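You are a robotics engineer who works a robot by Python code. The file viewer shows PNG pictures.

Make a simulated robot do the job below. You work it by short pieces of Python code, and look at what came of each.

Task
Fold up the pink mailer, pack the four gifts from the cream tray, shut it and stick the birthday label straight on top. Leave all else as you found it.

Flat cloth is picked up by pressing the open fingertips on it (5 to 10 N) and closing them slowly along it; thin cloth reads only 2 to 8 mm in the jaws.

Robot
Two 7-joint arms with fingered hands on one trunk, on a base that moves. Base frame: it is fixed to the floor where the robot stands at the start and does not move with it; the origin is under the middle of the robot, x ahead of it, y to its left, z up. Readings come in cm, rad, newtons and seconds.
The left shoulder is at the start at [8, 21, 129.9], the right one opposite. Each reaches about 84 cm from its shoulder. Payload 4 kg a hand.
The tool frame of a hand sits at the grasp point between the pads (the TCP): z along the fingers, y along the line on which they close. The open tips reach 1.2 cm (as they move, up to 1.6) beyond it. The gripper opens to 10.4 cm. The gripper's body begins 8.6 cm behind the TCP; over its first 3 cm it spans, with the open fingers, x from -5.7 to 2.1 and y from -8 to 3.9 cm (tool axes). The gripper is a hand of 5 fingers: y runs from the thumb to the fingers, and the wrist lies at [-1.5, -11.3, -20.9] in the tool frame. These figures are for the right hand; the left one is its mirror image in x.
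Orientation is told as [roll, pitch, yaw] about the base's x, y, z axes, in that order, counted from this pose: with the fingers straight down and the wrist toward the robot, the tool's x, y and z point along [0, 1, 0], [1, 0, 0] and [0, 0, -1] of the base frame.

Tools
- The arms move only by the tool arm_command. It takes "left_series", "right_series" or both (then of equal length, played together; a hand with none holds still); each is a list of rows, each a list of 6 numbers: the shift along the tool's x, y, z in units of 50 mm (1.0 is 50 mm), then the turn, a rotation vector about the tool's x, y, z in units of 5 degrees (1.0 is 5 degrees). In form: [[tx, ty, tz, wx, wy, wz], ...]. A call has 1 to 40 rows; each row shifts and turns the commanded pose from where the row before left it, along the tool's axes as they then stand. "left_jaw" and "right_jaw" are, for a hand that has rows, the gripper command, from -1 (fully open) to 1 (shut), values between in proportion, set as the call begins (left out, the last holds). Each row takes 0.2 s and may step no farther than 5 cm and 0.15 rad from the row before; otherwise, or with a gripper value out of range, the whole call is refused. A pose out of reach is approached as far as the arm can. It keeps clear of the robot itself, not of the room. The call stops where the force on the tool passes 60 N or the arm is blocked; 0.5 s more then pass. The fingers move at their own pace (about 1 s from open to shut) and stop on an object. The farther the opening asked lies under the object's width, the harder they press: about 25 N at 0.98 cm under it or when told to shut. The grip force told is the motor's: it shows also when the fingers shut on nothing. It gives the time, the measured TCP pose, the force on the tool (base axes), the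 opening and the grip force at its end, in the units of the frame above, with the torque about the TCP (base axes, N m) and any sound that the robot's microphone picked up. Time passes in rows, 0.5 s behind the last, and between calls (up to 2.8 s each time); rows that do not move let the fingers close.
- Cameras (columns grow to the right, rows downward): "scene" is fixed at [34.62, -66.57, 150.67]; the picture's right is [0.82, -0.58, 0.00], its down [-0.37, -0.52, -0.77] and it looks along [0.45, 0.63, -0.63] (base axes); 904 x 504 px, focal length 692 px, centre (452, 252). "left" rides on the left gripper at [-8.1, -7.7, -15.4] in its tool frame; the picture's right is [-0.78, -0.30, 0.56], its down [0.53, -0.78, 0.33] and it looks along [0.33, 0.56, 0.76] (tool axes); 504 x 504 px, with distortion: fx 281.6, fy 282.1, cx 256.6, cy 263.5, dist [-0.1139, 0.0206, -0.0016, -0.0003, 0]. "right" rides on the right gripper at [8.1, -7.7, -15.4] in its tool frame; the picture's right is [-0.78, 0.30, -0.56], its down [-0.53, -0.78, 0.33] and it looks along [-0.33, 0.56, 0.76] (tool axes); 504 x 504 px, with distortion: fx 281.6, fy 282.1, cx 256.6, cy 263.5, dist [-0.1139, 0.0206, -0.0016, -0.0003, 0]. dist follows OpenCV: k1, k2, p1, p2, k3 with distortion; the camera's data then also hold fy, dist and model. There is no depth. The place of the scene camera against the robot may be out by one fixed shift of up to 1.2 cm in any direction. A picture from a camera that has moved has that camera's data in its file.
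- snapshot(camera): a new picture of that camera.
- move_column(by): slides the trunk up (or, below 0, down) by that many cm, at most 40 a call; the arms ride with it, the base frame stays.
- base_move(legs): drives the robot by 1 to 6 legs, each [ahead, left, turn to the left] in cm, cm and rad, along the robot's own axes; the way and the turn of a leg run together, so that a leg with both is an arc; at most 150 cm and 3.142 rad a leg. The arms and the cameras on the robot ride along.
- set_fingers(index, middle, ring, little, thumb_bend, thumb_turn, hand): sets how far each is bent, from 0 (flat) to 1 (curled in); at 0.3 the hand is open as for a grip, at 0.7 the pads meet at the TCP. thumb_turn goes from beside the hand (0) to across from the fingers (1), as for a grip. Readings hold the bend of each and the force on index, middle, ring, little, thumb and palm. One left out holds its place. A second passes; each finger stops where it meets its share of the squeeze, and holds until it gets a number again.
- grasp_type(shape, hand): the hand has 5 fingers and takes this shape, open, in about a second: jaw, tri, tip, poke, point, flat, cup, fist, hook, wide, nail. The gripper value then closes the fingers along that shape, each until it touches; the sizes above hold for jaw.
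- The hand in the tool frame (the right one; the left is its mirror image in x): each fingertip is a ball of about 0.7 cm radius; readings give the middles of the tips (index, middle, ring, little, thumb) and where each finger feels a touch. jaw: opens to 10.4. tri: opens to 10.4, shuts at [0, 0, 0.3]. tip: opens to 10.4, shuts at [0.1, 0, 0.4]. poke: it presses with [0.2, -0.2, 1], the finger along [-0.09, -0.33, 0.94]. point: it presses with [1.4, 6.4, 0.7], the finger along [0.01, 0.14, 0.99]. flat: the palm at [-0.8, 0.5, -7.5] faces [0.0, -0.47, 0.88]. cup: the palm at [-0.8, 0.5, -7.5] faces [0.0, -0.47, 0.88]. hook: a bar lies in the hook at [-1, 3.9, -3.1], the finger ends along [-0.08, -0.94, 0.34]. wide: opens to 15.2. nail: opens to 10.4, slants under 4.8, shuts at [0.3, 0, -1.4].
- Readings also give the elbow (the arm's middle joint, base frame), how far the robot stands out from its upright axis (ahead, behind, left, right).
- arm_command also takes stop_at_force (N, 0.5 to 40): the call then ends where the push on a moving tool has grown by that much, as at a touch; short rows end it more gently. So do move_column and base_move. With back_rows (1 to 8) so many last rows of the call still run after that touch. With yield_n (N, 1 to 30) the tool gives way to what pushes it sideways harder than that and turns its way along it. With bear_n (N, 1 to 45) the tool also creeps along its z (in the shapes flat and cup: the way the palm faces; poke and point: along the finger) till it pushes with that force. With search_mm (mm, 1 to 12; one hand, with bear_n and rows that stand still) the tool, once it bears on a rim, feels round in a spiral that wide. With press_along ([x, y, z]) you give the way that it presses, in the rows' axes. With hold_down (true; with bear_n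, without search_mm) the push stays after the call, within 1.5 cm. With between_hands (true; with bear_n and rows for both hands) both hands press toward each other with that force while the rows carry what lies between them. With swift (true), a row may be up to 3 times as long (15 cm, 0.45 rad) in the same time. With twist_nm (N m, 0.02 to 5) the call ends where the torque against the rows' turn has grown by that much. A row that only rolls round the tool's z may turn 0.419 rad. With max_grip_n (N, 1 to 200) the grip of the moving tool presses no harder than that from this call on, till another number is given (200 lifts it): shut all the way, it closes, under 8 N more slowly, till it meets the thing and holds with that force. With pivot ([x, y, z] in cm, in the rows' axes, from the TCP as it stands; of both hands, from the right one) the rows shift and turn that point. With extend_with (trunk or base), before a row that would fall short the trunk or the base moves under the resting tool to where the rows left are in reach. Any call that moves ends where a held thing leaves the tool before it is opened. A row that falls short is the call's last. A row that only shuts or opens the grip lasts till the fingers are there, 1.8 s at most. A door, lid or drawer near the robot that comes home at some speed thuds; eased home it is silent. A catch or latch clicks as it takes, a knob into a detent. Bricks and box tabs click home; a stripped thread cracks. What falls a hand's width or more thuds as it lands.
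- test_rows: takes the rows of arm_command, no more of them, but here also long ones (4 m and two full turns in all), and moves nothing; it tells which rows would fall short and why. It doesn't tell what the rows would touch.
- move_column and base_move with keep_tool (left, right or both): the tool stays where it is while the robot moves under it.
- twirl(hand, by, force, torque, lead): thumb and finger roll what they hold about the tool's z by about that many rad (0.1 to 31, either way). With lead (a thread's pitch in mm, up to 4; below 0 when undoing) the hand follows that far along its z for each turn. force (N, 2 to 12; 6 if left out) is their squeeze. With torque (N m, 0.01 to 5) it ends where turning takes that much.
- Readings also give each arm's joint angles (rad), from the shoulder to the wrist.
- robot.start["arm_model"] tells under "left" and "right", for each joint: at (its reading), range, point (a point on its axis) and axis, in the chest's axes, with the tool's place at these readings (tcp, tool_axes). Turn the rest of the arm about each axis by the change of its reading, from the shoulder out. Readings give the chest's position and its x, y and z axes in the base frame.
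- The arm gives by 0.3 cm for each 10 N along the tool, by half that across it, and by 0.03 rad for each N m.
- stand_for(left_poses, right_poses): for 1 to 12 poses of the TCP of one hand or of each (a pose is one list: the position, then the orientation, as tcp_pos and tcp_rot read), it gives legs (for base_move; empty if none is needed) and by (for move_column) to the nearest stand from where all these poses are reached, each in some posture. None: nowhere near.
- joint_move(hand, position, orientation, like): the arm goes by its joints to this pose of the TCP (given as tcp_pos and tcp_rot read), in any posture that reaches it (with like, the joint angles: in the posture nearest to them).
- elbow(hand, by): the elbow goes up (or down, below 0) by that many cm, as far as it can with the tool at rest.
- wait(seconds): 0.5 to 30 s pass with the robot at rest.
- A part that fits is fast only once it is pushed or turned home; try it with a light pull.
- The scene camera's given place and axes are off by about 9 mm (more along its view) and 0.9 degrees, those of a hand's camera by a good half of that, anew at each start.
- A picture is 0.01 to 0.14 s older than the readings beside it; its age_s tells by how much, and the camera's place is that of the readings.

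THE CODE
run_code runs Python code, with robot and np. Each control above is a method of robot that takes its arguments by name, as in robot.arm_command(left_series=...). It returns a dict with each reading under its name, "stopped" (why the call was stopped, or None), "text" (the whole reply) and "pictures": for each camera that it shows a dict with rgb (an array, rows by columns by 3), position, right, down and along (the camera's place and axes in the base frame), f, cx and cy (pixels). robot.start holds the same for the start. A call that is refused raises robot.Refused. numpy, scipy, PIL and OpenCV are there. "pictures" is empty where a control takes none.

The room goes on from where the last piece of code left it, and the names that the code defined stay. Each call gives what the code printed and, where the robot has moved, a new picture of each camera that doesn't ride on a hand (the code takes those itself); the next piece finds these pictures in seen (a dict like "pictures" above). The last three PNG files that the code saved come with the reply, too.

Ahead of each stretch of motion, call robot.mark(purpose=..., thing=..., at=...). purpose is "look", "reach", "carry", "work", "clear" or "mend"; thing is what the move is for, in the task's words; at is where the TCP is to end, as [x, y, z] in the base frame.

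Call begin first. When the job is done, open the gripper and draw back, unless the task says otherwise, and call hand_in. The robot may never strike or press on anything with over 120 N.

Request:
begin()

```text
The code runs in /workdir/runs/start0.
time_s: 0.0
left_tcp_pos: [55.54, 18.93, 103.12]
left_tcp_rot: [-0.001, 0.003, 0.001]
left_ft_force: [-0.2, -0.1, -0.1]
left_wrist_torque: [0.03, 0.0, -0.03]
left_gripper_width: 10.4
left_finger_force: 0.0
left_shape: jaw
left_bend: [0.3, 0.3, 0.3, 0.3, 0.3, 0.97]
left_finger forces: [0.0, 0.1, 0.0, 0.0, 0.1, 0.0]
left_fingertips: [[-0.68, 5.82, 0.33], [1.11, 5.88, 0.43], [2.86, 6.12, -0.02], [4.28, 5.69, -1.89], [0.06, -5.91, 0.18]]
left_joint angles: [-0.003, 0.553, -0.017, 1.71, -0.003, -1.616, 0.019]
left_elbow: [22.3, 20.93, 103.21]
right_tcp_pos: [36.01, -23.03, 106.66]
right_tcp_rot: [-0.001, -0.001, -0.002]
right_ft_force: [-0.5, -0.1, 0.3]
right_wrist_torque: [-0.05, -0.02, 0.02]
right_gripper_width: 10.34
right_finger_force: 0.1
right_shape: jaw
right_bend: [0.3, 0.3, 0.3, 0.3, 0.3, 0.97]
right_finger forces: [0.0, 0.0, 0.0, 0.0, 0.0, 0.0]
right_fingertips: [[0.57, 5.79, 0.32], [-1.09, 5.96, 0.37], [-2.81, 5.9, 0.03], [-4.27, 5.68, -1.93], [0.03, -5.9, 0.24]]
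right_joint angles: [0.264, 0.216, -0.054, 2.438, 0.15, -2.012, -0.098]
right_elbow: [12.17, -22.18, 100.36]
trunk travel left (down, up): [-67.4, 16.6]
robot x, y, heading: [-0.27, 0.17, 0.001]
stands out: [63.1, 27.0, 27.5, 29.3]
chest position: [0.26, 0.05, 129.86]
chest axes: [[1.0, 0.0, -0.0021], [0.0, 1.0, 0.0001], [0.0021, -0.0001, 1.0]]
at 0 s; pictures: scene
```

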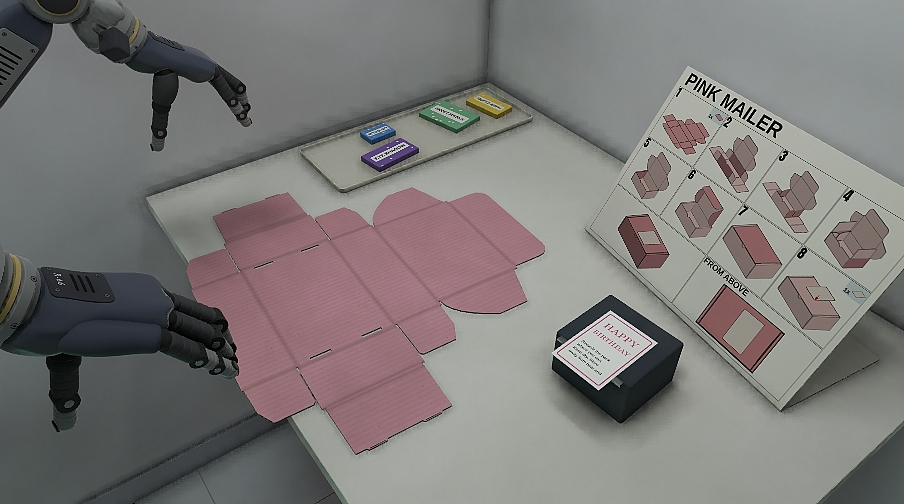

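```python
import os
from PIL import Image
print(os.getcwd())
print(robot.start.keys())
for k,v in robot.start.items():
    if k not in ('pictures','text'): print(k, v)
p=robot.start['pictures']['scene']
print({k:v for k,v in p.items() if k!='rgb'})
Image.fromarray(p['rgb']).save('scene0.png')
im=Image.fromarray(p['rgb'])
im.crop((580,50,904,420)).resize((1296,1480),Image.LANCZOS).save('card.png')
l=robot.snapshot(camera='left'); r=robot.snapshot(camera='right')
print(l.keys())
print(l.get('text'))
```

```text
/workdir/runs/start0
dict_keys(['stopped', 'text', 'time_s', 'left_tcp_pos', 'left_tcp_rot', 'left_ft_force', 'left_wrist_torque', 'left_gripper_width', 'left_finger_force', 'left_shape', 'left_bend', 'left_finger forces', 'left_fingertips', 'left_joint angles', 'left_elbow', 'right_tcp_pos', 'right_tcp_rot', 'right_ft_force', 'right_wrist_torque', 'right_gripper_width', 'right_finger_force', 'right_shape', 'right_bend', 'right_finger forces', 'right_fingertips', 'right_joint angles', 'right_elbow', 'trunk travel left (down, up)', 'robot x, y, heading', 'stands out', 'chest position', 'chest axes', 'pictures', 'arm_model'])
stopped None
time_s 0.0
left_tcp_pos [55.54, 18.93, 103.12]
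left_tcp_rot [-0.001, 0.003, 0.001]
left_ft_force [-0.2, -0.1, -0.1]
left_wrist_torque [0.03, 0.0, -0.03]
left_gripper_width 10.4
left_finger_force 0.0
left_shape jaw
left_bend [0.3, 0.3, 0.3, 0.3, 0.3, 0.97]
left_finger forces [0.0, 0.1, 0.0, 0.0, 0.1, 0.0]
left_fingertips [[-0.68, 5.82, 0.33], [1.11, 5.88, 0.43], [2.86, 6.12, -0.02], [4.28, 5.69, -1.89], [0.06, -5.91, 0.18]]
left_joint angles [-0.003, 0.553, -0.017, 1.71, -0.003, -1.616, 0.019]
left_elbow [22.3, 20.93, 103.21]
right_tcp_pos [36.01, -23.03, 106.66]
right_tcp_rot [-0.001, -0.001, -0.002]
right_ft_force [-0.5, -0.1, 0.3]
right_wrist_torque [-0.05, -0.02, 0.02]
right_gripper_width 10.34
right_finger_force 0.1
right_shape jaw
right_bend [0.3, 0.3, 0.3, 0.3, 0.3, 0.97]
right_finger forces [0.0, 0.0, 0.0, 0.0, 0.0, 0.0]
right_fingertips [[0.57, 5.79, 0.32], [-1.09, 5.96, 0.37], [-2.81, 5.9, 0.03], [-4.27, 5.68, -1.93], [0.03, -5.9, 0.24]]
right_joint angles [0.264, 0.216, -0.054, 2.438, 0.15, -2.012, -0.098]
right_elbow [12.17, -22.18, 100.36]
trunk travel left (down, up) [-67.4, 16.6]
robot x, y, heading [-0.27, 0.17, 0.001]
stands out [63.1, 27.0, 27.5, 29.3]
chest position [0.26, 0.05, 129.86]
chest axes [[1.0, 0.0, -0.0021], [0.0, 1.0, 0.0001], [0.0021, -0.0001, 1.0]]
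arm_model {'left': {'at': [-0.00314, 0.55327, -0.01676, 1.71007, -0.00349, -1.6167, 0.01902], 'range': [[-1.8675, 1.8675], [-1.15192, 2.16421], [-2.56563, 2.56563], [0.03491, 2.56563], [-2.86234, 2.86234], [-2.00713, 2.00713], [-3.00197, 3.00197]], 'point': [[7.71, 21.01, 7.02], [7.72, 21.01, 0.02], [12.47, 21.0, -7.62], [21.84, 21.0, -26.52], [27.94, 20.82, -18.84], [43.6, 20.44, -5.78], [47.83, 20.44, -11.36]], 'axis': [[-0.0021, 0.0001, 1.0], [-0.0032, -1.0, 0.0001], [-0.5273, 0.0018, 0.8497], [-0.0175, -0.9998, -0.0088], [-0.768, 0.0191, -0.6401], [-0.0153, -0.9998, -0.0114], [-0.6043, 0.0001, 0.7967]], 'slides': [False, False, False, False, False, False, False], 'tcp': [55.02, 18.93, -26.67], 'tool_axes': [[0.0001, 1.0, -0.0001], [1.0, -0.0001, 0.0031], [0.0031, -0.0001, -1.0]]}, 'right': {'at': [0.26372, 0.2166, -0.05358, 2.43753, 0.14975, -2.01202, -0.09721], 'range': [[-1.8675, 1.8675], [-1.15192, 2.16421], [-2.56563, 2.56563], [0.03491, 2.56563], [-2.86234, 2.86234], [-2.00713, 2.00713], [-3.00197, 3.00197]], 'point': [[7.71, -20.99, 7.03], [7.72, -20.99, 0.03], [9.61, -21.49, -8.76], [12.1, -22.27, -29.69], [14.77, -22.73, -20.27], [24.12, -24.53, -2.23], [28.36, -24.54, -7.8]], 'axis': [[0.0021, -0.0001, -1.0], [-0.2607, -0.9654, -0.0005], [0.2096, -0.0561, -0.9762], [-0.2099, -0.9777, 0.0112], [0.4584, -0.0883, 0.8843], [-0.0788, -0.9952, -0.0586], [0.6048, -0.001, -0.7964]], 'slides': [False, False, False, False, False, False, False], 'tcp': [35.55, -23.05, -23.11], 'tool_axes': [[0.0016, 1.0, -0.0001], [1.0, -0.0016, 0.0037], [0.0037, -0.0001, -1.0]]}}
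{'position': array([ 34.62, -66.57, 150.67]), 'right': array([ 0.8161, -0.5778,  0.    ]), 'down': array([-0.366 , -0.5169, -0.7739]), 'along': array([ 0.4472,  0.6316, -0.6334]), 'f': 692.4, 'cx': 452.0, 'cy': 252.0, 'age_s': 0.11}
dict_keys(['stopped', 'text', 'taken', 'pictures'])
taken
at 0 s; pictures: scene0.png, card.png
```

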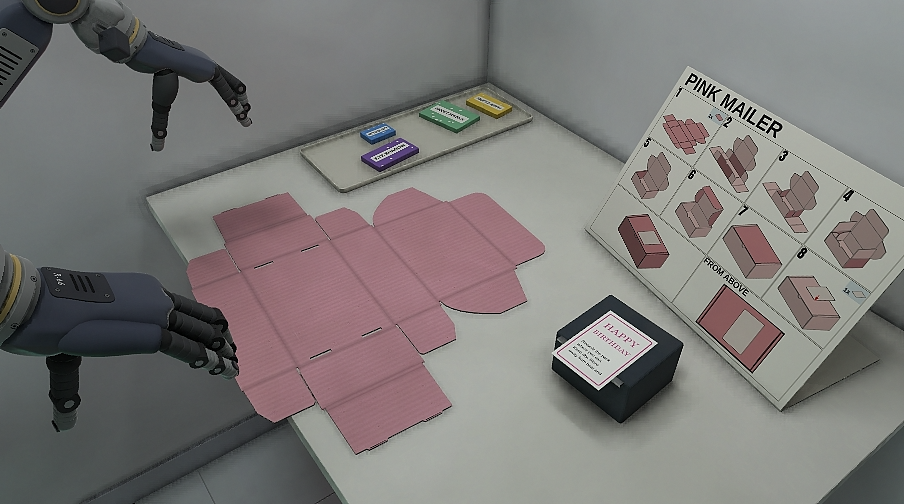

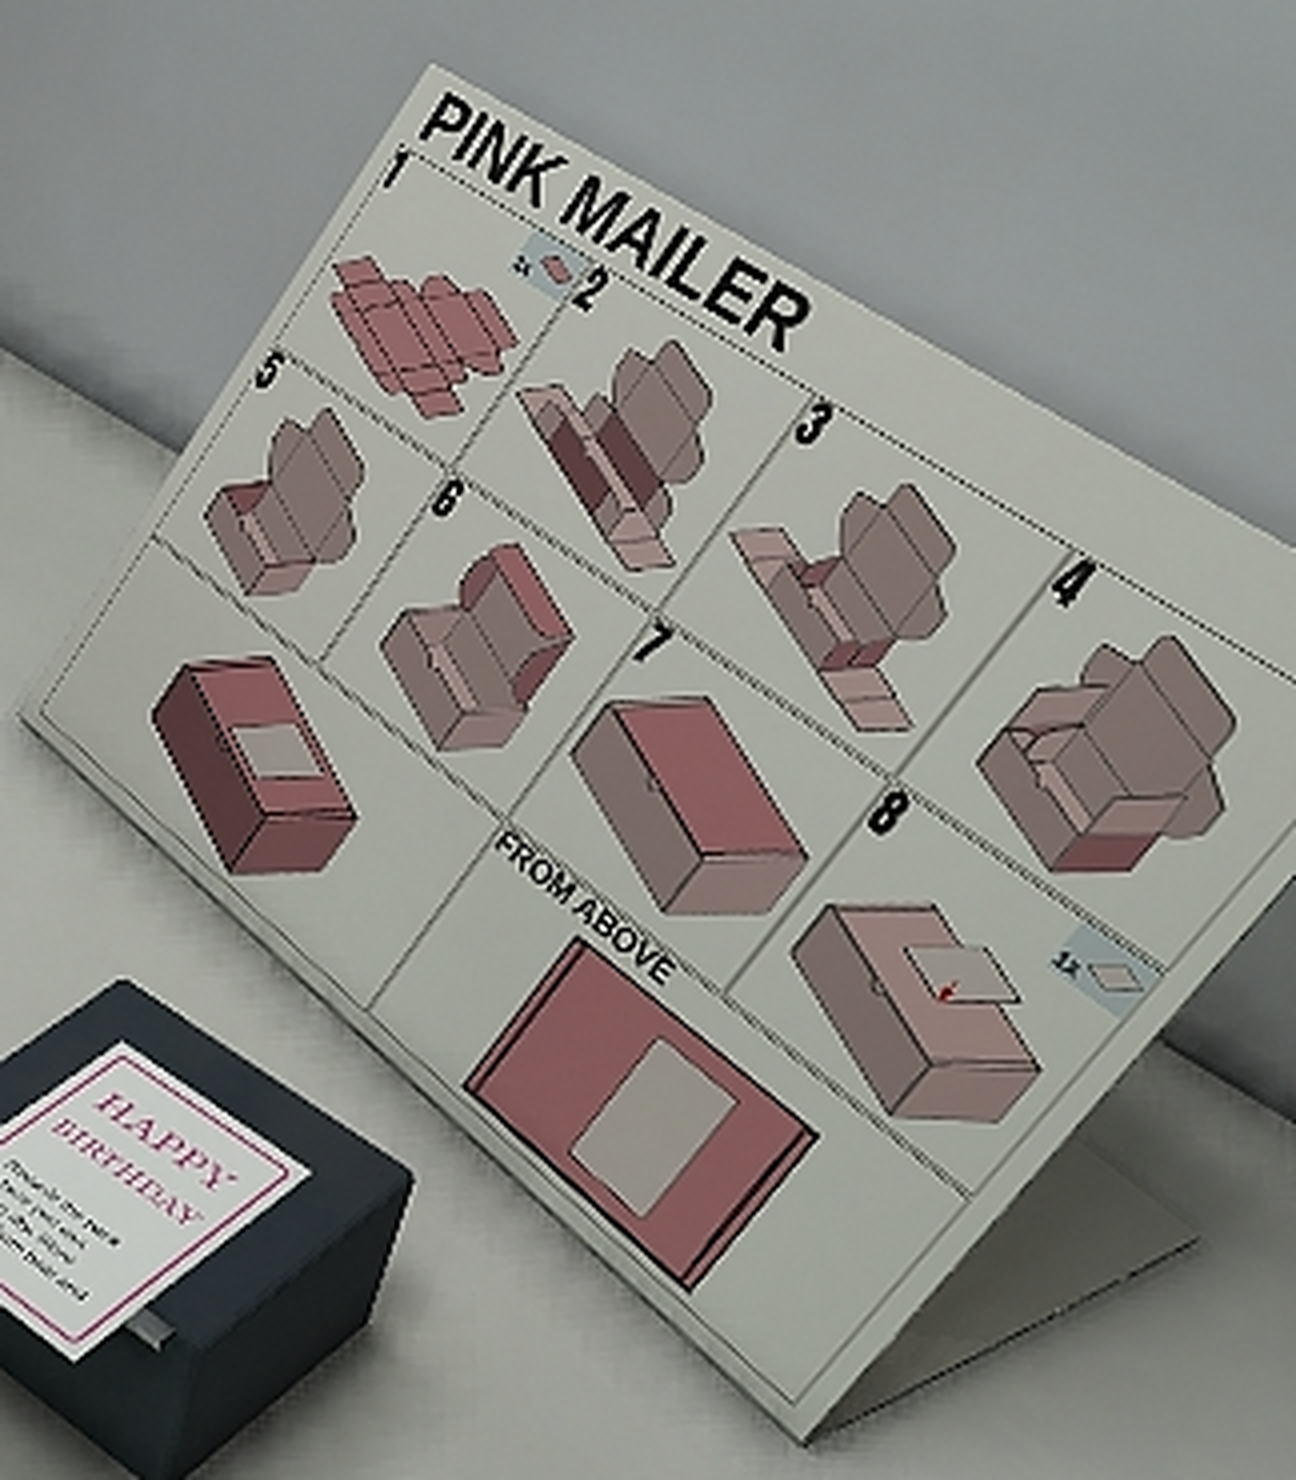

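```python
L0=l['pictures']['left']; R0=r['pictures']['right']; S0=p
for P in (L0,R0): print({k:v for k,v in P.items() if k!='rgb'})
Image.fromarray(L0['rgb']).resize((1008,1008),Image.LANCZOS).save('l.png')
Image.fromarray(R0['rgb']).resize((1008,1008),Image.LANCZOS).save('r.png')
im.crop((140,170,560,470)).resize((1680,1200),Image.LANCZOS).save('blank.png')
```

```text
{'position': array([ 47.65,  10.81, 118.51]), 'right': array([-0.2958, -0.7767, -0.556 ]), 'down': array([-0.7765,  0.5346, -0.3336]), 'along': array([ 0.5564,  0.3331, -0.7613]), 'f': 281.6, 'cx': 256.6, 'cy': 263.5, 'fy': 282.1, 'dist': array([-0.1139,  0.0206, -0.0016, -0.0003,  0.    ]), 'model': 'radial', 'age_s': 0.113}
{'position': array([ 28.35, -14.85, 122.05]), 'right': array([ 0.2943, -0.7772,  0.5561]), 'down': array([-0.7782, -0.5326, -0.3327]), 'along': array([ 0.5547, -0.335 , -0.7616]), 'f': 281.6, 'cx': 256.6, 'cy': 263.5, 'fy': 282.1, 'dist': array([-0.1139,  0.0206, -0.0016, -0.0003,  0.    ]), 'model': 'radial', 'age_s': 0.11}
at 0 s; pictures: l.png, r.png, blank.png
```

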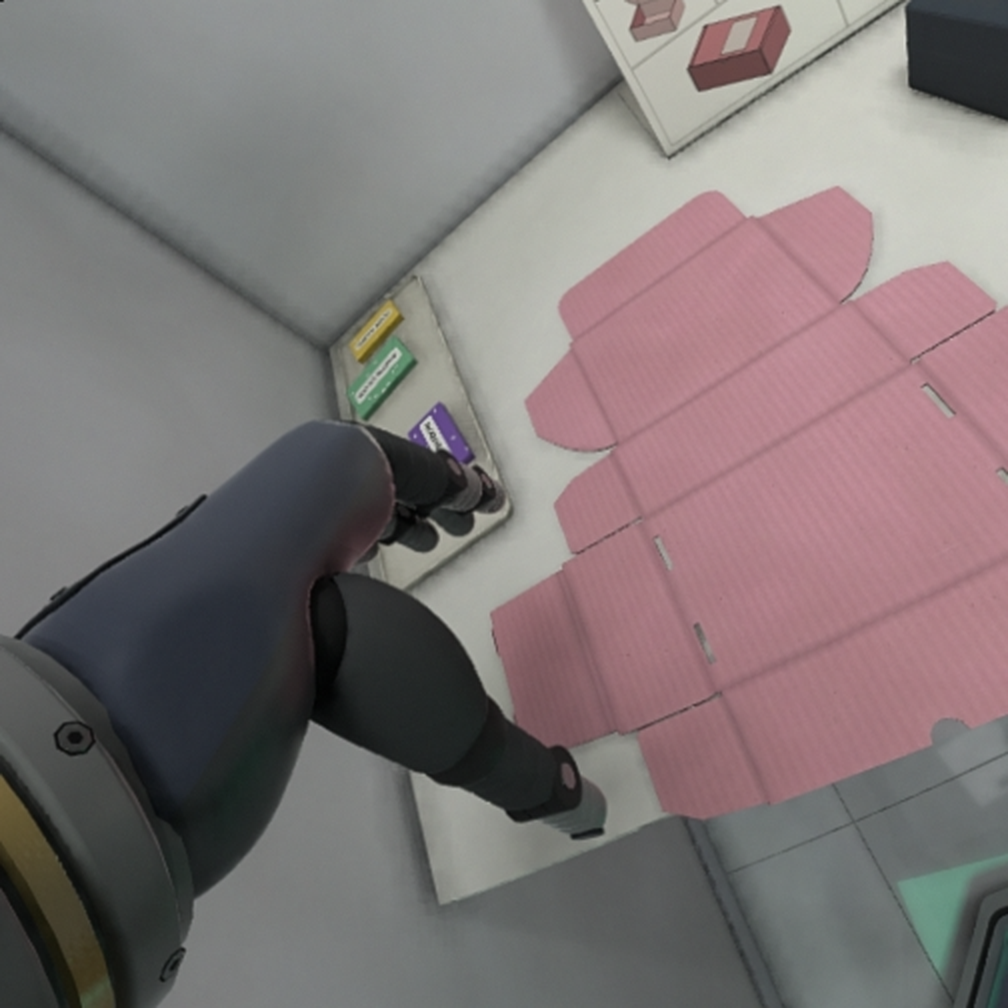

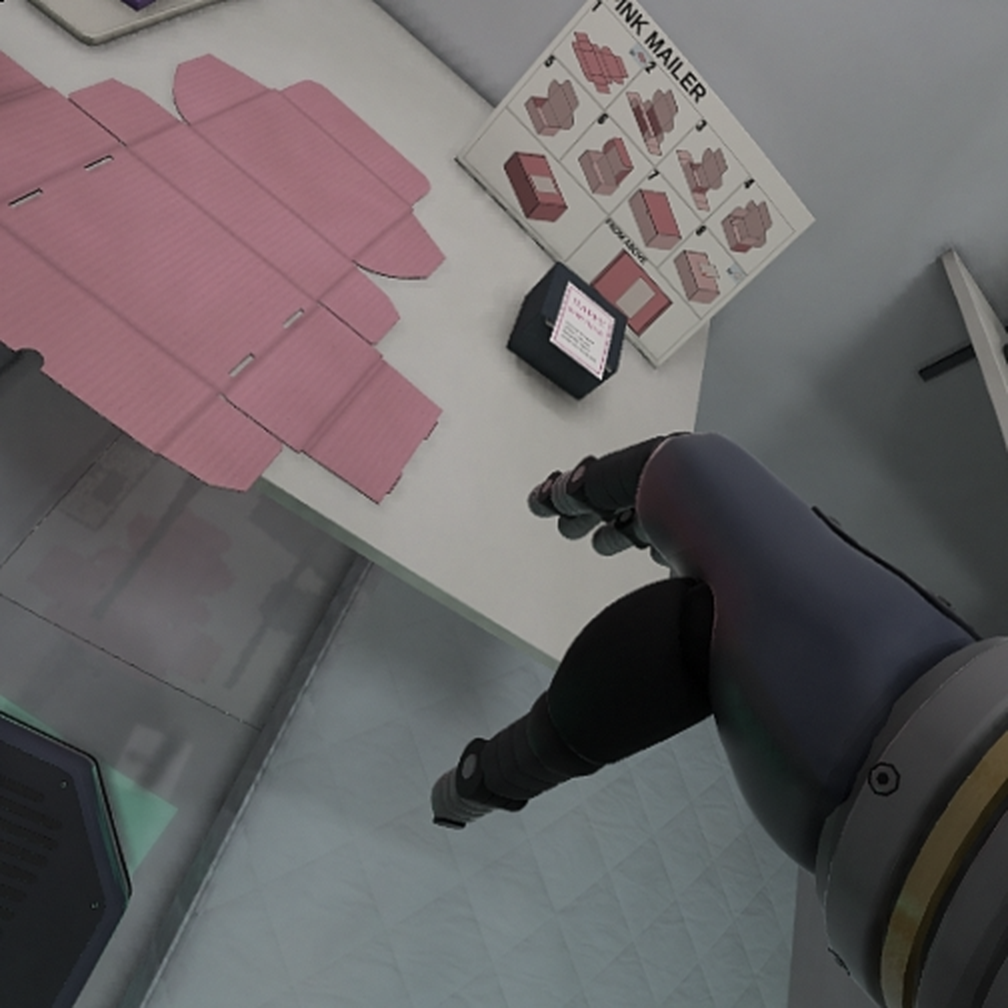

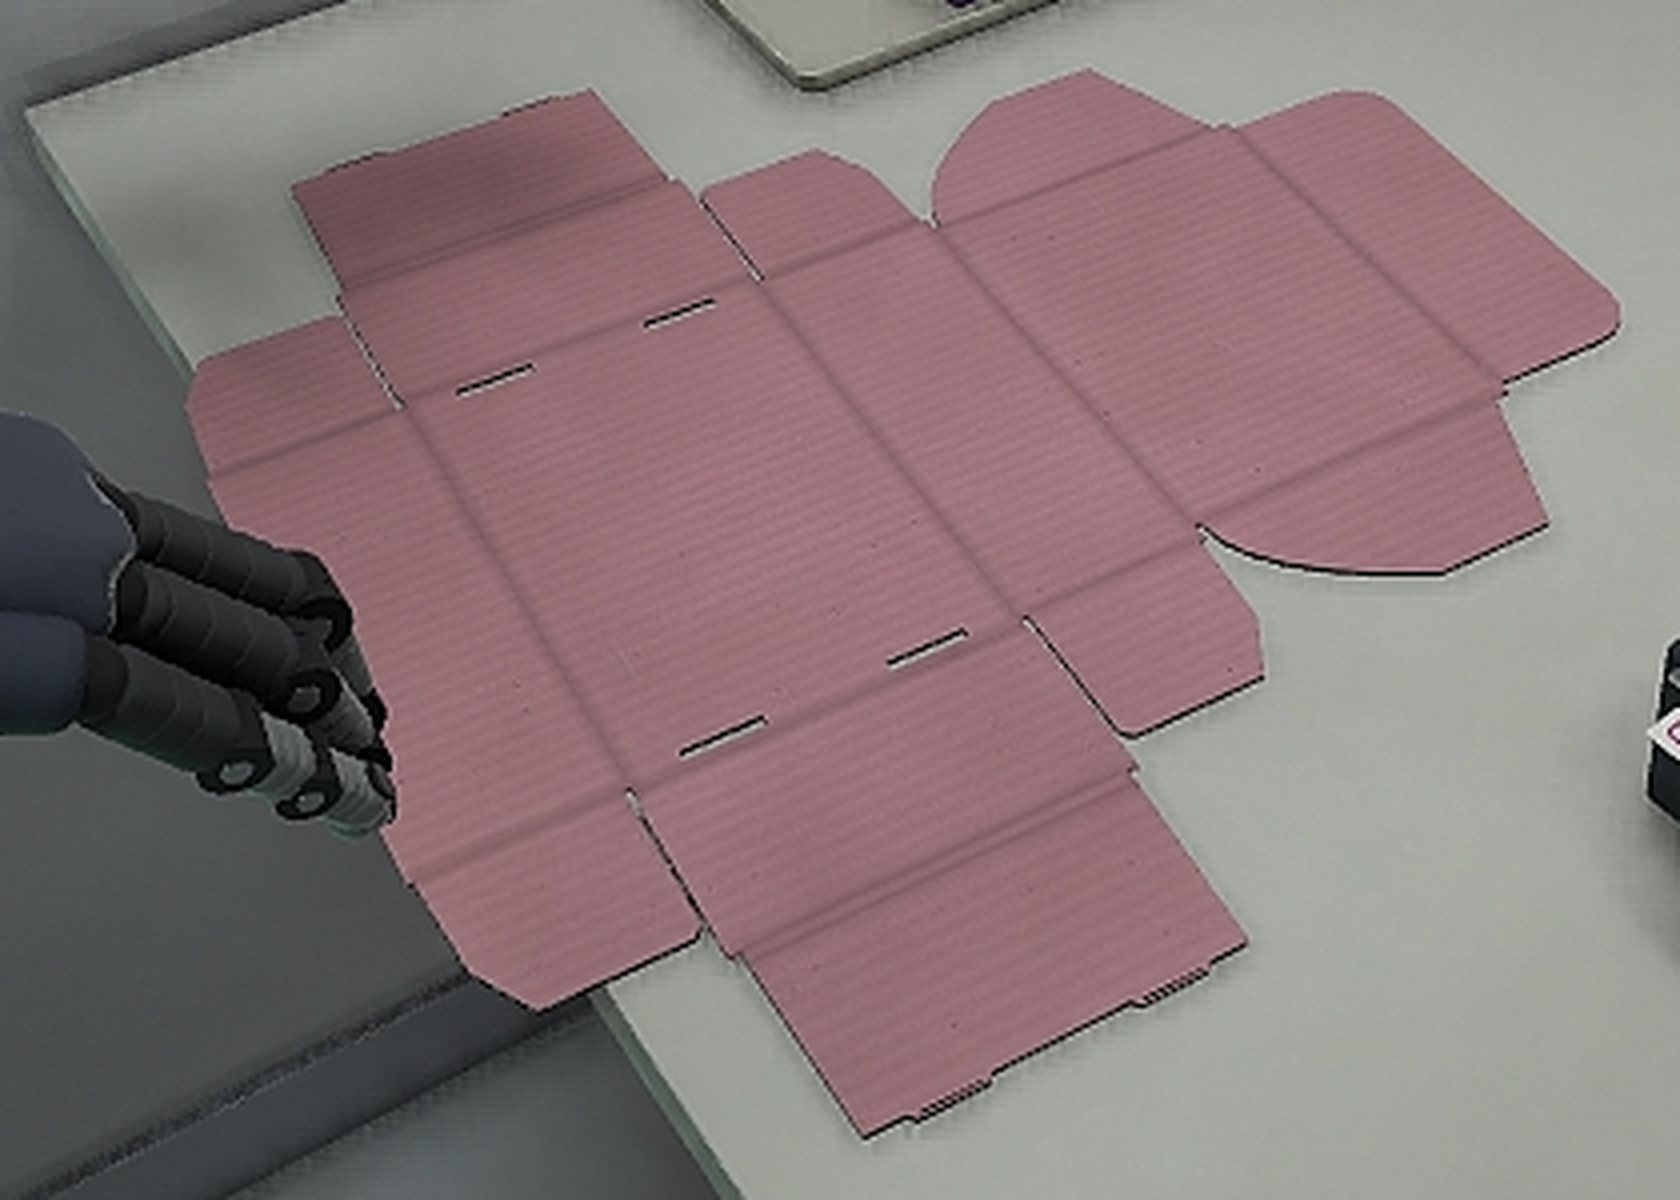

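```python
import cv2
from scipy.spatial.transform import Rotation as Rot
from scipy.optimize import least_squares
np.set_printoptions(precision=2,suppress=True,linewidth=160)
def Kd(P):
    K=np.array([[P['f'],0,P['cx']],[0,P.get('fy',P['f']),P['cy']],[0,0,1.]])
    return K,np.array(P.get('dist',np.zeros(5)),float)
def camR(P): return np.array([P['right'],P['down'],P['along']],float)
def ray(P,uv):
    K,d=Kd(P)
    n=cv2.undistortPointsIter(np.array(uv,float).reshape(1,1,2),K,d,None,None,(3,50,1e-9)).ravel()
    v=camR(P).T@np.array([n[0],n[1],1]); return np.array(P['position'],float),v/np.linalg.norm(v)
def proj(P,X):
    X=np.atleast_2d(np.array(X,float)); K,d=Kd(P)
    c=(X-P['position'])@camR(P).T
    x=c[:,0]/c[:,2]; y=c[:,1]/c[:,2]; r2=x*x+y*y
    k=1+d[0]*r2+d[1]*r2*r2
    xd=x*k+2*d[2]*x*y+d[3]*(r2+2*x*x); yd=y*k+d[2]*(r2+2*y*y)+2*d[3]*x*y
    out=np.stack([K[0,0]*xd+K[0,2],K[1,1]*yd+K[1,2]],1); out[c[:,2]<=0.1]=-9999
    return out
def onz(P,uv,z):
    o,v=ray(P,uv); return o+v*(z-o[2])/v[2]
def tri(obs):
    A=np.zeros((3,3));b=np.zeros(3); rs=[]
    for P,uv in obs:
        o,v=ray(P,uv); M=np.eye(3)-np.outer(v,v); A+=M;b+=M@o; rs.append((o,M))
    X=np.linalg.solve(A,b); return X,[round(float(np.linalg.norm(M@(X-o))),2) for o,M in rs]
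def ortho(P,z,x0,x1,y0,y1,s=20,grid=5):
    xs=x1-(np.arange(int((x1-x0)*s))+.5)/s; ys=y1-(np.arange(int((y1-y0)*s))+.5)/s
    Y,X=np.meshgrid(ys,xs); uv=proj(P,np.stack([X.ravel(),Y.ravel(),np.full(X.size,z)],1)).astype(np.float32)
    o=cv2.remap(P['rgb'],uv[:,0].reshape(X.shape),uv[:,1].reshape(X.shape),cv2.INTER_CUBIC)
    o=np.ascontiguousarray(o)
    if grid:
        for x in range(int(np.ceil(x0/grid)*grid),int(x1)+1,grid):
            v=int((x1-x)*s); cv2.line(o,(0,v),(12,v),(255,255,0),1); cv2.putText(o,str(x),(14,v+4),0,.45,(255,255,0),1)
            for y in range(int(np.ceil(y0/grid)*grid),int(y1)+1,grid):
                u=int((y1-y)*s); cv2.drawMarker(o,(u,v),(0,255,255),0,6,1)
        for y in range(int(np.ceil(y0/grid)*grid),int(y1)+1,grid):
            u=int((y1-y)*s); cv2.putText(o,str(y),(u-10,14),0,.45,(255,255,0),1)
    return o
def sb(u,v): return (140+(u+.5)/4-.5,170+(v+.5)/4-.5)
def h(u,v): return ((u+.5)/2-.5,(v+.5)/2-.5)
pts={'slotLB':[(S0,sb(680,315)),(L0,h(663,553)),(R0,h(98,163))],
'slotLF':[(S0,sb(496,382)),(L0,h(704,643)),(R0,h(26,198))],
'slotRB':[(S0,sb(928,650)),(L0,h(938,400)),(R0,h(293,318))],
'slotRF':[(S0,sb(724,738)),(R0,h(242,365))],
'lidflapR':[(S0,sb(1548,520)),(L0,h(838,185)),(R0,h(445,258))],
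'lidflapL':[(S0,sb(1090,69)),(L0,h(525,403)),(R0,h(210,54))],
'earRB':[(S0,sb(1264,676)),(L0,h(947,261)),(R0,h(400,317))],
'innerRF':[(S0,sb(864,1137)),(R0,h(379,503))],
'innerRB':[(S0,sb(1247,940)),(R0,h(442,410))],
'innerLB':[(S0,sb(591,89)),(L0,h(491,611))],
'tabcornerL':[(S0,sb(24,108)),(L0,h(440,904))],
}
for k,o in pts.items():
    print(k,*tri(o), ' hands only:', tri(o[1:]) if len(o)==3 else '')
```

```text
slotLB [65.93 16.27 80.29] [0.89, 0.72, 1.52]  hands only: (array([68.2 , 17.28, 76.57]), [0.59, 0.59])
slotLF [58.45 16.7  80.35] [0.87, 0.72, 1.48]  hands only: (array([60.01, 17.61, 77.08]), [0.64, 0.64])
slotRB [65.04 -4.56 79.42] [0.71, 0.62, 1.16]  hands only: (array([66.5 , -5.08, 76.92]), [0.34, 0.34])
slotRF [56.27 -5.53 81.64] [0.4, 0.4]  hands only: 
lidflapR [ 86.95 -12.16  79.13] [1.0, 0.6, 1.28]  hands only: (array([ 89.71, -13.21,  76.28]), [0.15, 0.15])
lidflapL [88.23 21.07 80.12] [1.35, 0.99, 1.73]  hands only: (array([93.32, 22.91, 75.2 ]), [0.7, 0.7])
earRB [ 74.03 -12.21  79.12] [0.72, 0.58, 1.1]  hands only: (array([ 75.84, -13.11,  76.7 ]), [0.23, 0.23])
innerRF [ 53.05 -20.71  80.33] [0.16, 0.16]  hands only: 
innerRB [ 66.22 -21.51  80.2 ] [0.47, 0.47]  hands only: 
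innerLB [68.62 31.16 82.53] [0.26, 0.26]  hands only: 
tabcornerL [48.8  42.03 83.66] [0.69, 0.69]  hands only:
at 0 s; pictures: none, as the robot has not moved
```

```python
pts.update({
'cRF':[(S0,sb(630,793)),(R0,h(222,394))],
'cRB':[(S0,sb(1025,620)),(L0,h(912,361)),(R0,h(319,302))],
'cLB':[(S0,sb(763,280)),(L0,h(641,519)),(R0,h(122,143))],
'cLF':[(S0,sb(403,408)),(L0,h(720,693))],
'lidRB':[(S0,sb(1200,527)),(L0,h(845,301)),(R0,h(356,264))],
'lidLB':[(S0,sb(934,226)),(L0,h(614,447)),(R0,h(187,123))],
'earLBc':[(S0,sb(816,149)),(L0,h(554,503)),(R0,h(113,79))],
'innerLF':[(S0,sb(291,186))],
})
pts.pop('innerLF')
def adj(P,d):
    Q=dict(P); R=Rot.from_rotvec(d[3:6]).as_matrix()
    Q['position']=np.array(P['position'])+d[:3]
    for k in('right','down','along'): Q[k]=R@np.array(P[k])
    return Q
names=[k for k in pts if k!='tabcornerL']
cams=[S0,L0,R0]
def idx(P): return [i for i,c in enumerate(cams) if c is P][0]
x0=np.concatenate([np.zeros(18),[78.],np.concatenate([onz(pts[k][0][0],pts[k][0][1],78)[:2] for k in names])])
def res(x):
    cs=[adj(c,x[6*i:6*i+6]) for i,c in enumerate(cams)]
    out=[]
    for j,k in enumerate(names):
        X=[x[19+2*j],x[20+2*j],x[18]]
        for P,uv in pts[k]: out+=list((proj(cs[idx(P)],X)[0]-uv)/0.6)
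    out+=list(x[0:3]/0.7)+list(x[3:6]/0.010)
    for i in(1,2): out+=list(x[6*i:6*i+3]/0.3)+list(x[6*i+3:6*i+6]/0.006)
    return np.array(out)
so=least_squares(res,x0); x=so.x
print(so.cost,x[18]); print(x[:18].reshape(3,6)*[1,1,1,57.3,57.3,57.3])
print(np.sqrt(np.diag(np.linalg.inv(so.jac.T@so.jac)))[18:21])
for j,k in enumerate(names): print(k,x[19+2*j:21+2*j])
print(res(x)[:-18].std()*.6)
Sa,La,Ra=[adj(c,x[6*i:6*i+6]) for i,c in enumerate(cams)]
zt=x[18]
Image.fromarray(ortho(Sa,zt,40,115,-45,55,14)).save('o1.png')
Image.fromarray(ortho(La,zt,40,115,-45,55,14)).save('o2.png')
Image.fromarray(ortho(Ra,zt,40,115,-45,55,14)).save('o3.png')
```

```text
19.76375168858045 77.33967073696137
[[ 0.68 -0.02 -0.77 -0.79  0.23 -0.61]
 [ 0.3  -0.15 -0.16  0.24 -0.24 -0.24]
 [-0.42  0.15  0.3   0.05 -0.03  0.55]]
[0.47 0.39 0.38]
slotLB [67.76 17.38]
slotLF [59.91 17.87]
slotRB [66.34 -4.68]
slotRF [58.49 -4.17]
lidflapR [ 88.72 -12.54]
lidflapL [91.02 22.32]
earRB [ 75.42 -12.6 ]
innerRF [ 54.47 -20.81]
innerRB [ 68.16 -21.63]
innerLB [71.84 34.  ]
cRF [54.79 -4.54]
cRB [70.   -5.42]
cLB [71.55 17.69]
cLF [56.26 18.54]
lidRB [77.84 -5.36]
lidLB [79.29 16.54]
earLBc [77.89 24.04]
0.31884405118754716
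at 0 s; pictures: o1.png, o2.png, o3.png
```

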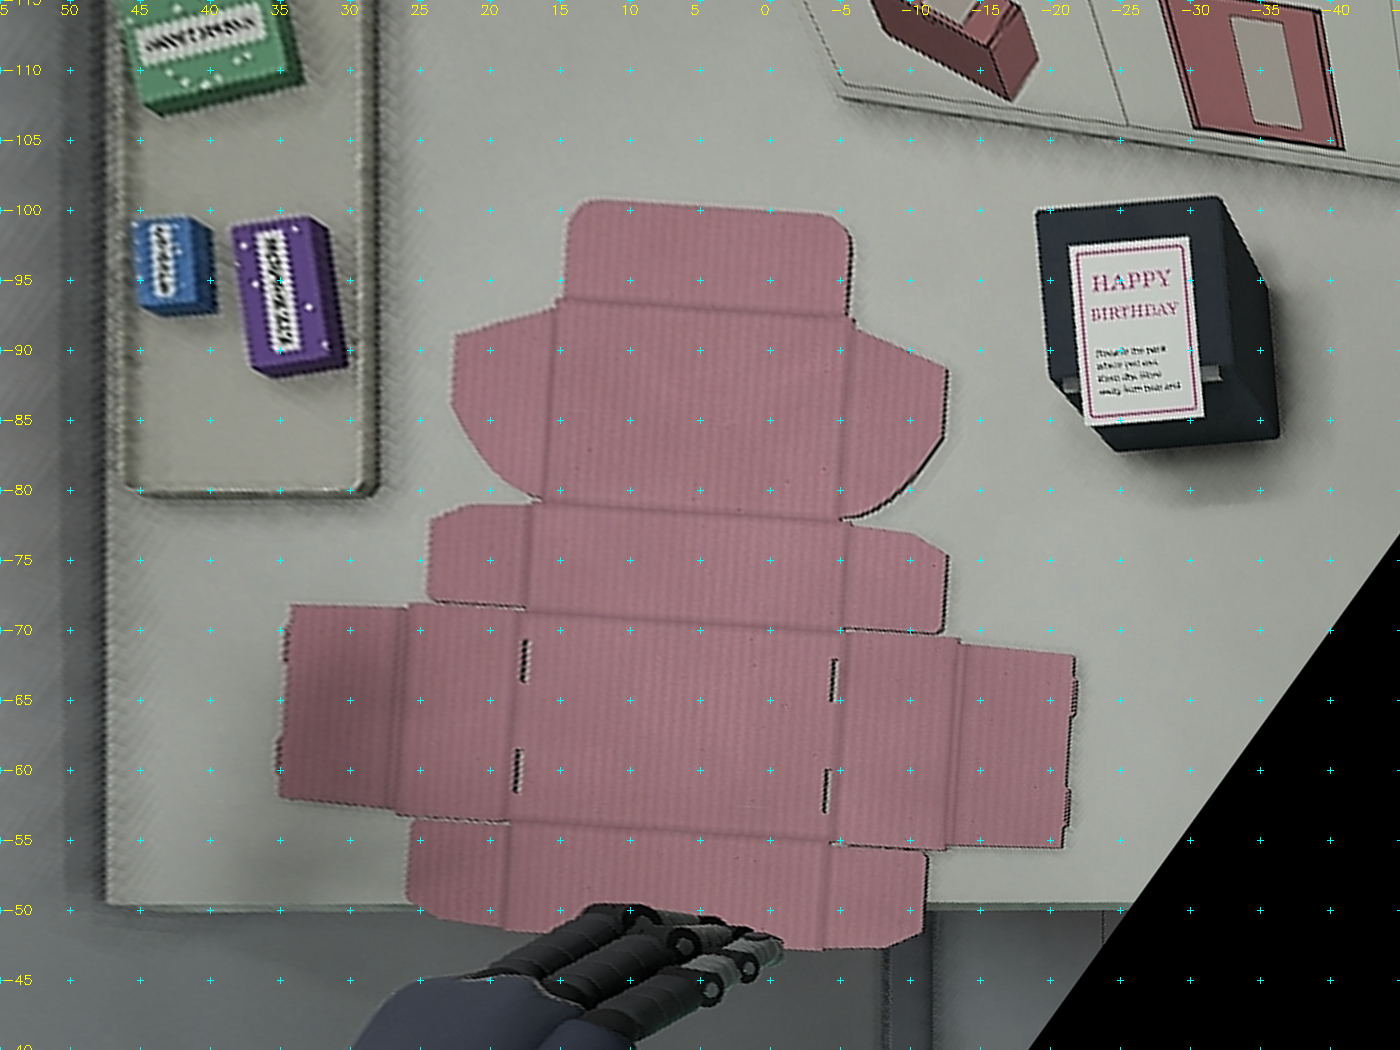

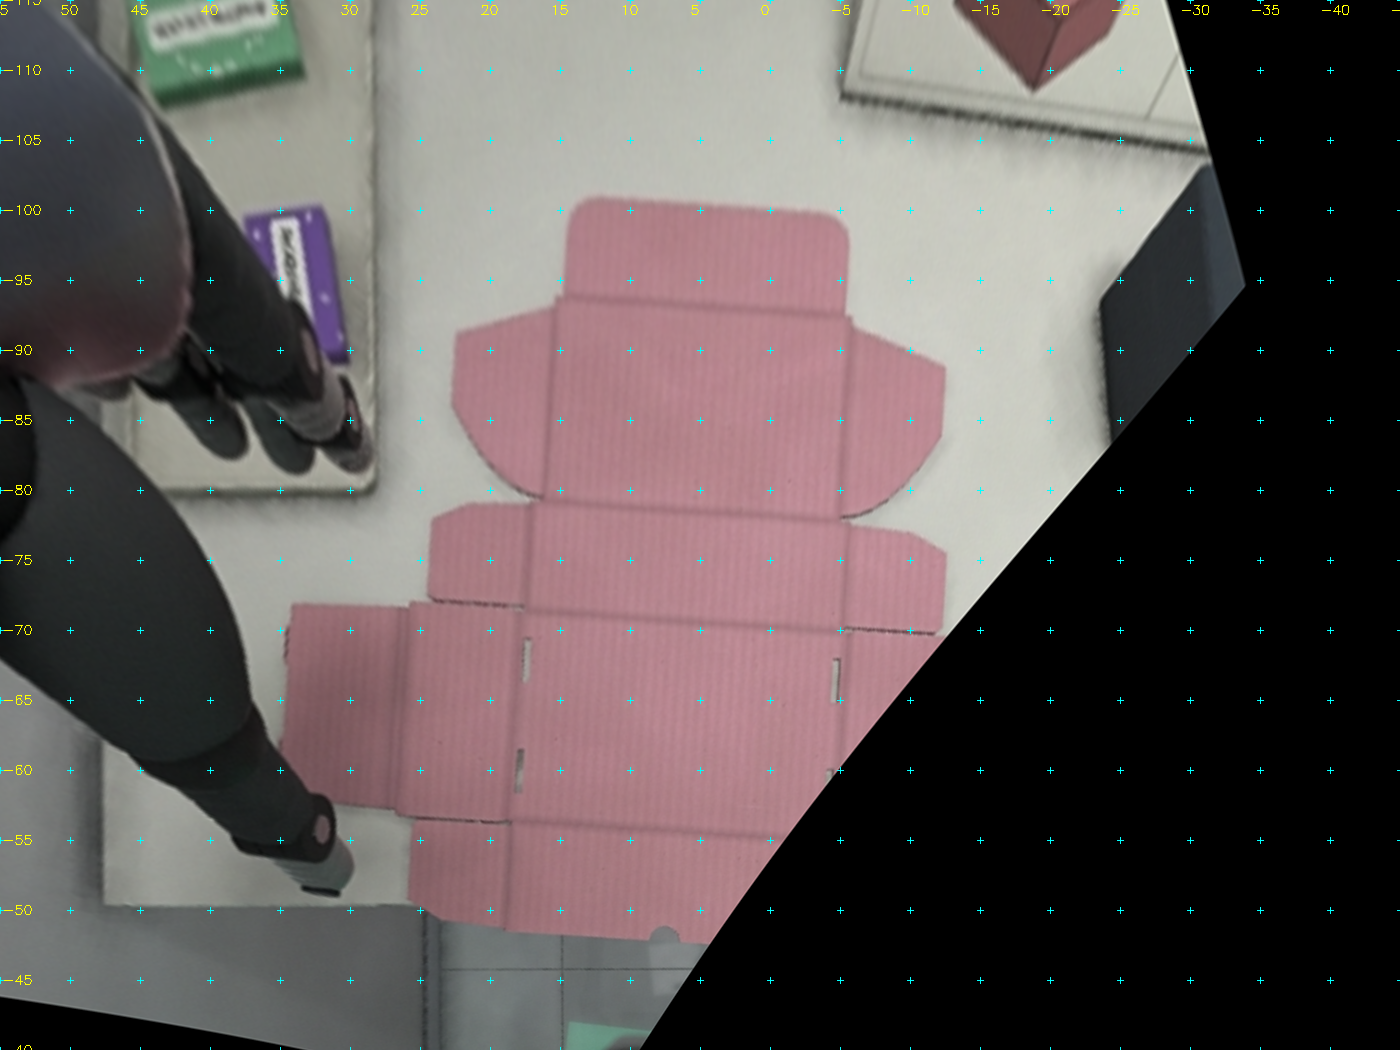

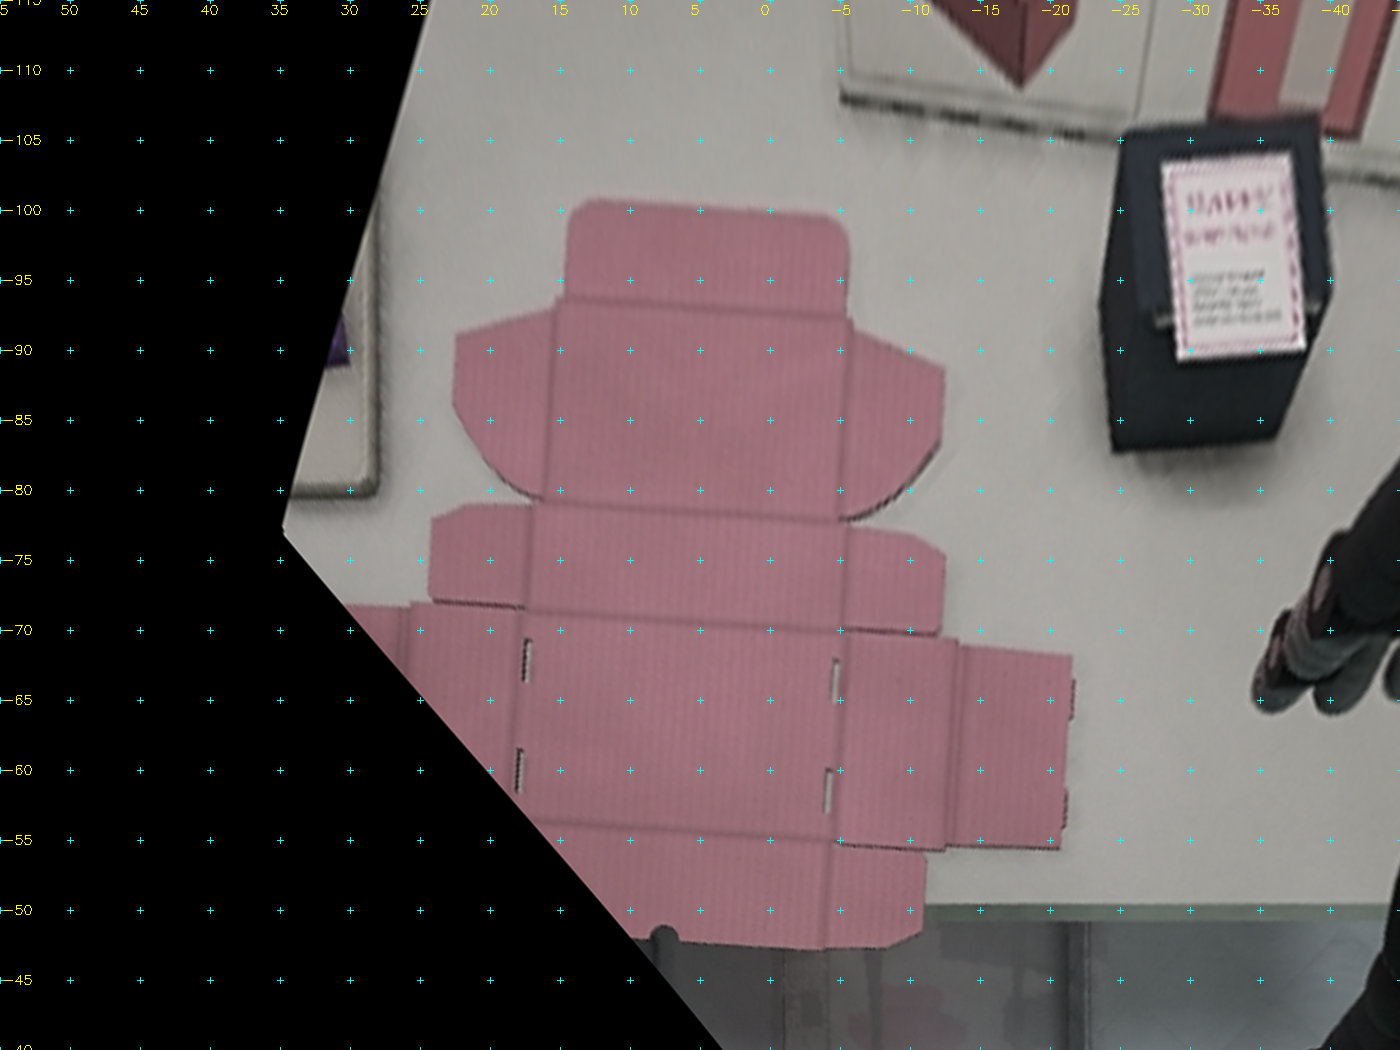

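```python
R_0=np.array([[0,1,0],[1,0,0],[0,0,-1.]]).T
def rpy2R(r): return Rot.from_euler('xyz',r).as_matrix()@R_0
def R2rpy(R): return Rot.from_matrix(R@R_0.T).as_euler('xyz')
st=robot.start
def toolpose(st,hand): return np.array(st[hand+'_tcp_pos']),rpy2R(st[hand+'_tcp_rot'])
img=cv2.resize(S0['rgb'][0:180,60:300],None,fx=6,fy=6,interpolation=cv2.INTER_CUBIC)
pL,RL=toolpose(st,'left')
for t in st['left_fingertips']:
    u=proj(Sa,pL+RL@np.array(t))[0]; cv2.circle(img,(int((u[0]-60+.5)*6),int((u[1]+.5)*6)),4,(255,0,0),-1)
for y in range(-16,13,4):
    for z in range(-20,3,4):
        u=proj(Sa,pL+RL@np.array([-0.7,y,z]))[0]; c=(int((u[0]-60+.5)*6),int((u[1]+.5)*6)); cv2.circle(img,c,2,(255,255,0),-1); cv2.putText(img,f'{y},{z}',c,0,.4,(255,255,0),1)
Image.fromarray(img).save('h1.png')
img=cv2.resize(S0['rgb'][230:450,0:260],None,fx=5,fy=5,interpolation=cv2.INTER_CUBIC)
pR,RR=toolpose(st,'right')
for t in st['right_fingertips']:
    u=proj(Sa,pR+RR@np.array(t))[0]; cv2.circle(img,(int((u[0]+.5)*5),int((u[1]-230+.5)*5)),4,(255,0,0),-1)
Image.fromarray(img).save('h2.png')
def orthoF(P,O,ex,ey,a0,a1,b0,b1,s=20,grid=2):
    # picture up = ex, picture left = ey
    xs=a1-(np.arange(int((a1-a0)*s))+.5)/s; ys=b1-(np.arange(int((b1-b0)*s))+.5)/s
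    Y,X=np.meshgrid(ys,xs); W=np.array(O)+X.reshape(-1,1)*ex+Y.reshape(-1,1)*ey
    uv=proj(P,W).astype(np.float32)
    o=np.ascontiguousarray(cv2.remap(P['rgb'],uv[:,0].reshape(X.shape),uv[:,1].reshape(X.shape),cv2.INTER_CUBIC))
    if grid:
        for x in range(int(np.ceil(a0/grid)*grid),int(a1)+1,grid):
            v=int((a1-x)*s); cv2.putText(o,str(x),(2,v+4),0,.45,(255,255,0),1)
            for y in range(int(np.ceil(b0/grid)*grid),int(b1)+1,grid):
                u=int((b1-y)*s); cv2.drawMarker(o,(u,v),(0,255,255),0,5,1)
        for y in range(int(np.ceil(b0/grid)*grid),int(b1)+1,grid):
            u=int((b1-y)*s); cv2.putText(o,str(y),(u-10,14),0,.45,(255,255,0),1)
    return o
O=np.array([63.13,6.6,zt]); yaw=np.radians(-3.65)
ex=np.array([np.cos(yaw),np.sin(yaw),0]); ey=np.array([-np.sin(yaw),np.cos(yaw),0])
a=orthoF(La,O,ex,ey,-18,40,-30,30,25); b=orthoF(Ra,O,ex,ey,-18,40,-30,30,25)
a[:,750:]=b[:,750:]
Image.fromarray(a).save('o1.png')
```

```text
at 0 s; pictures: h1.png, h2.png, o1.png
```

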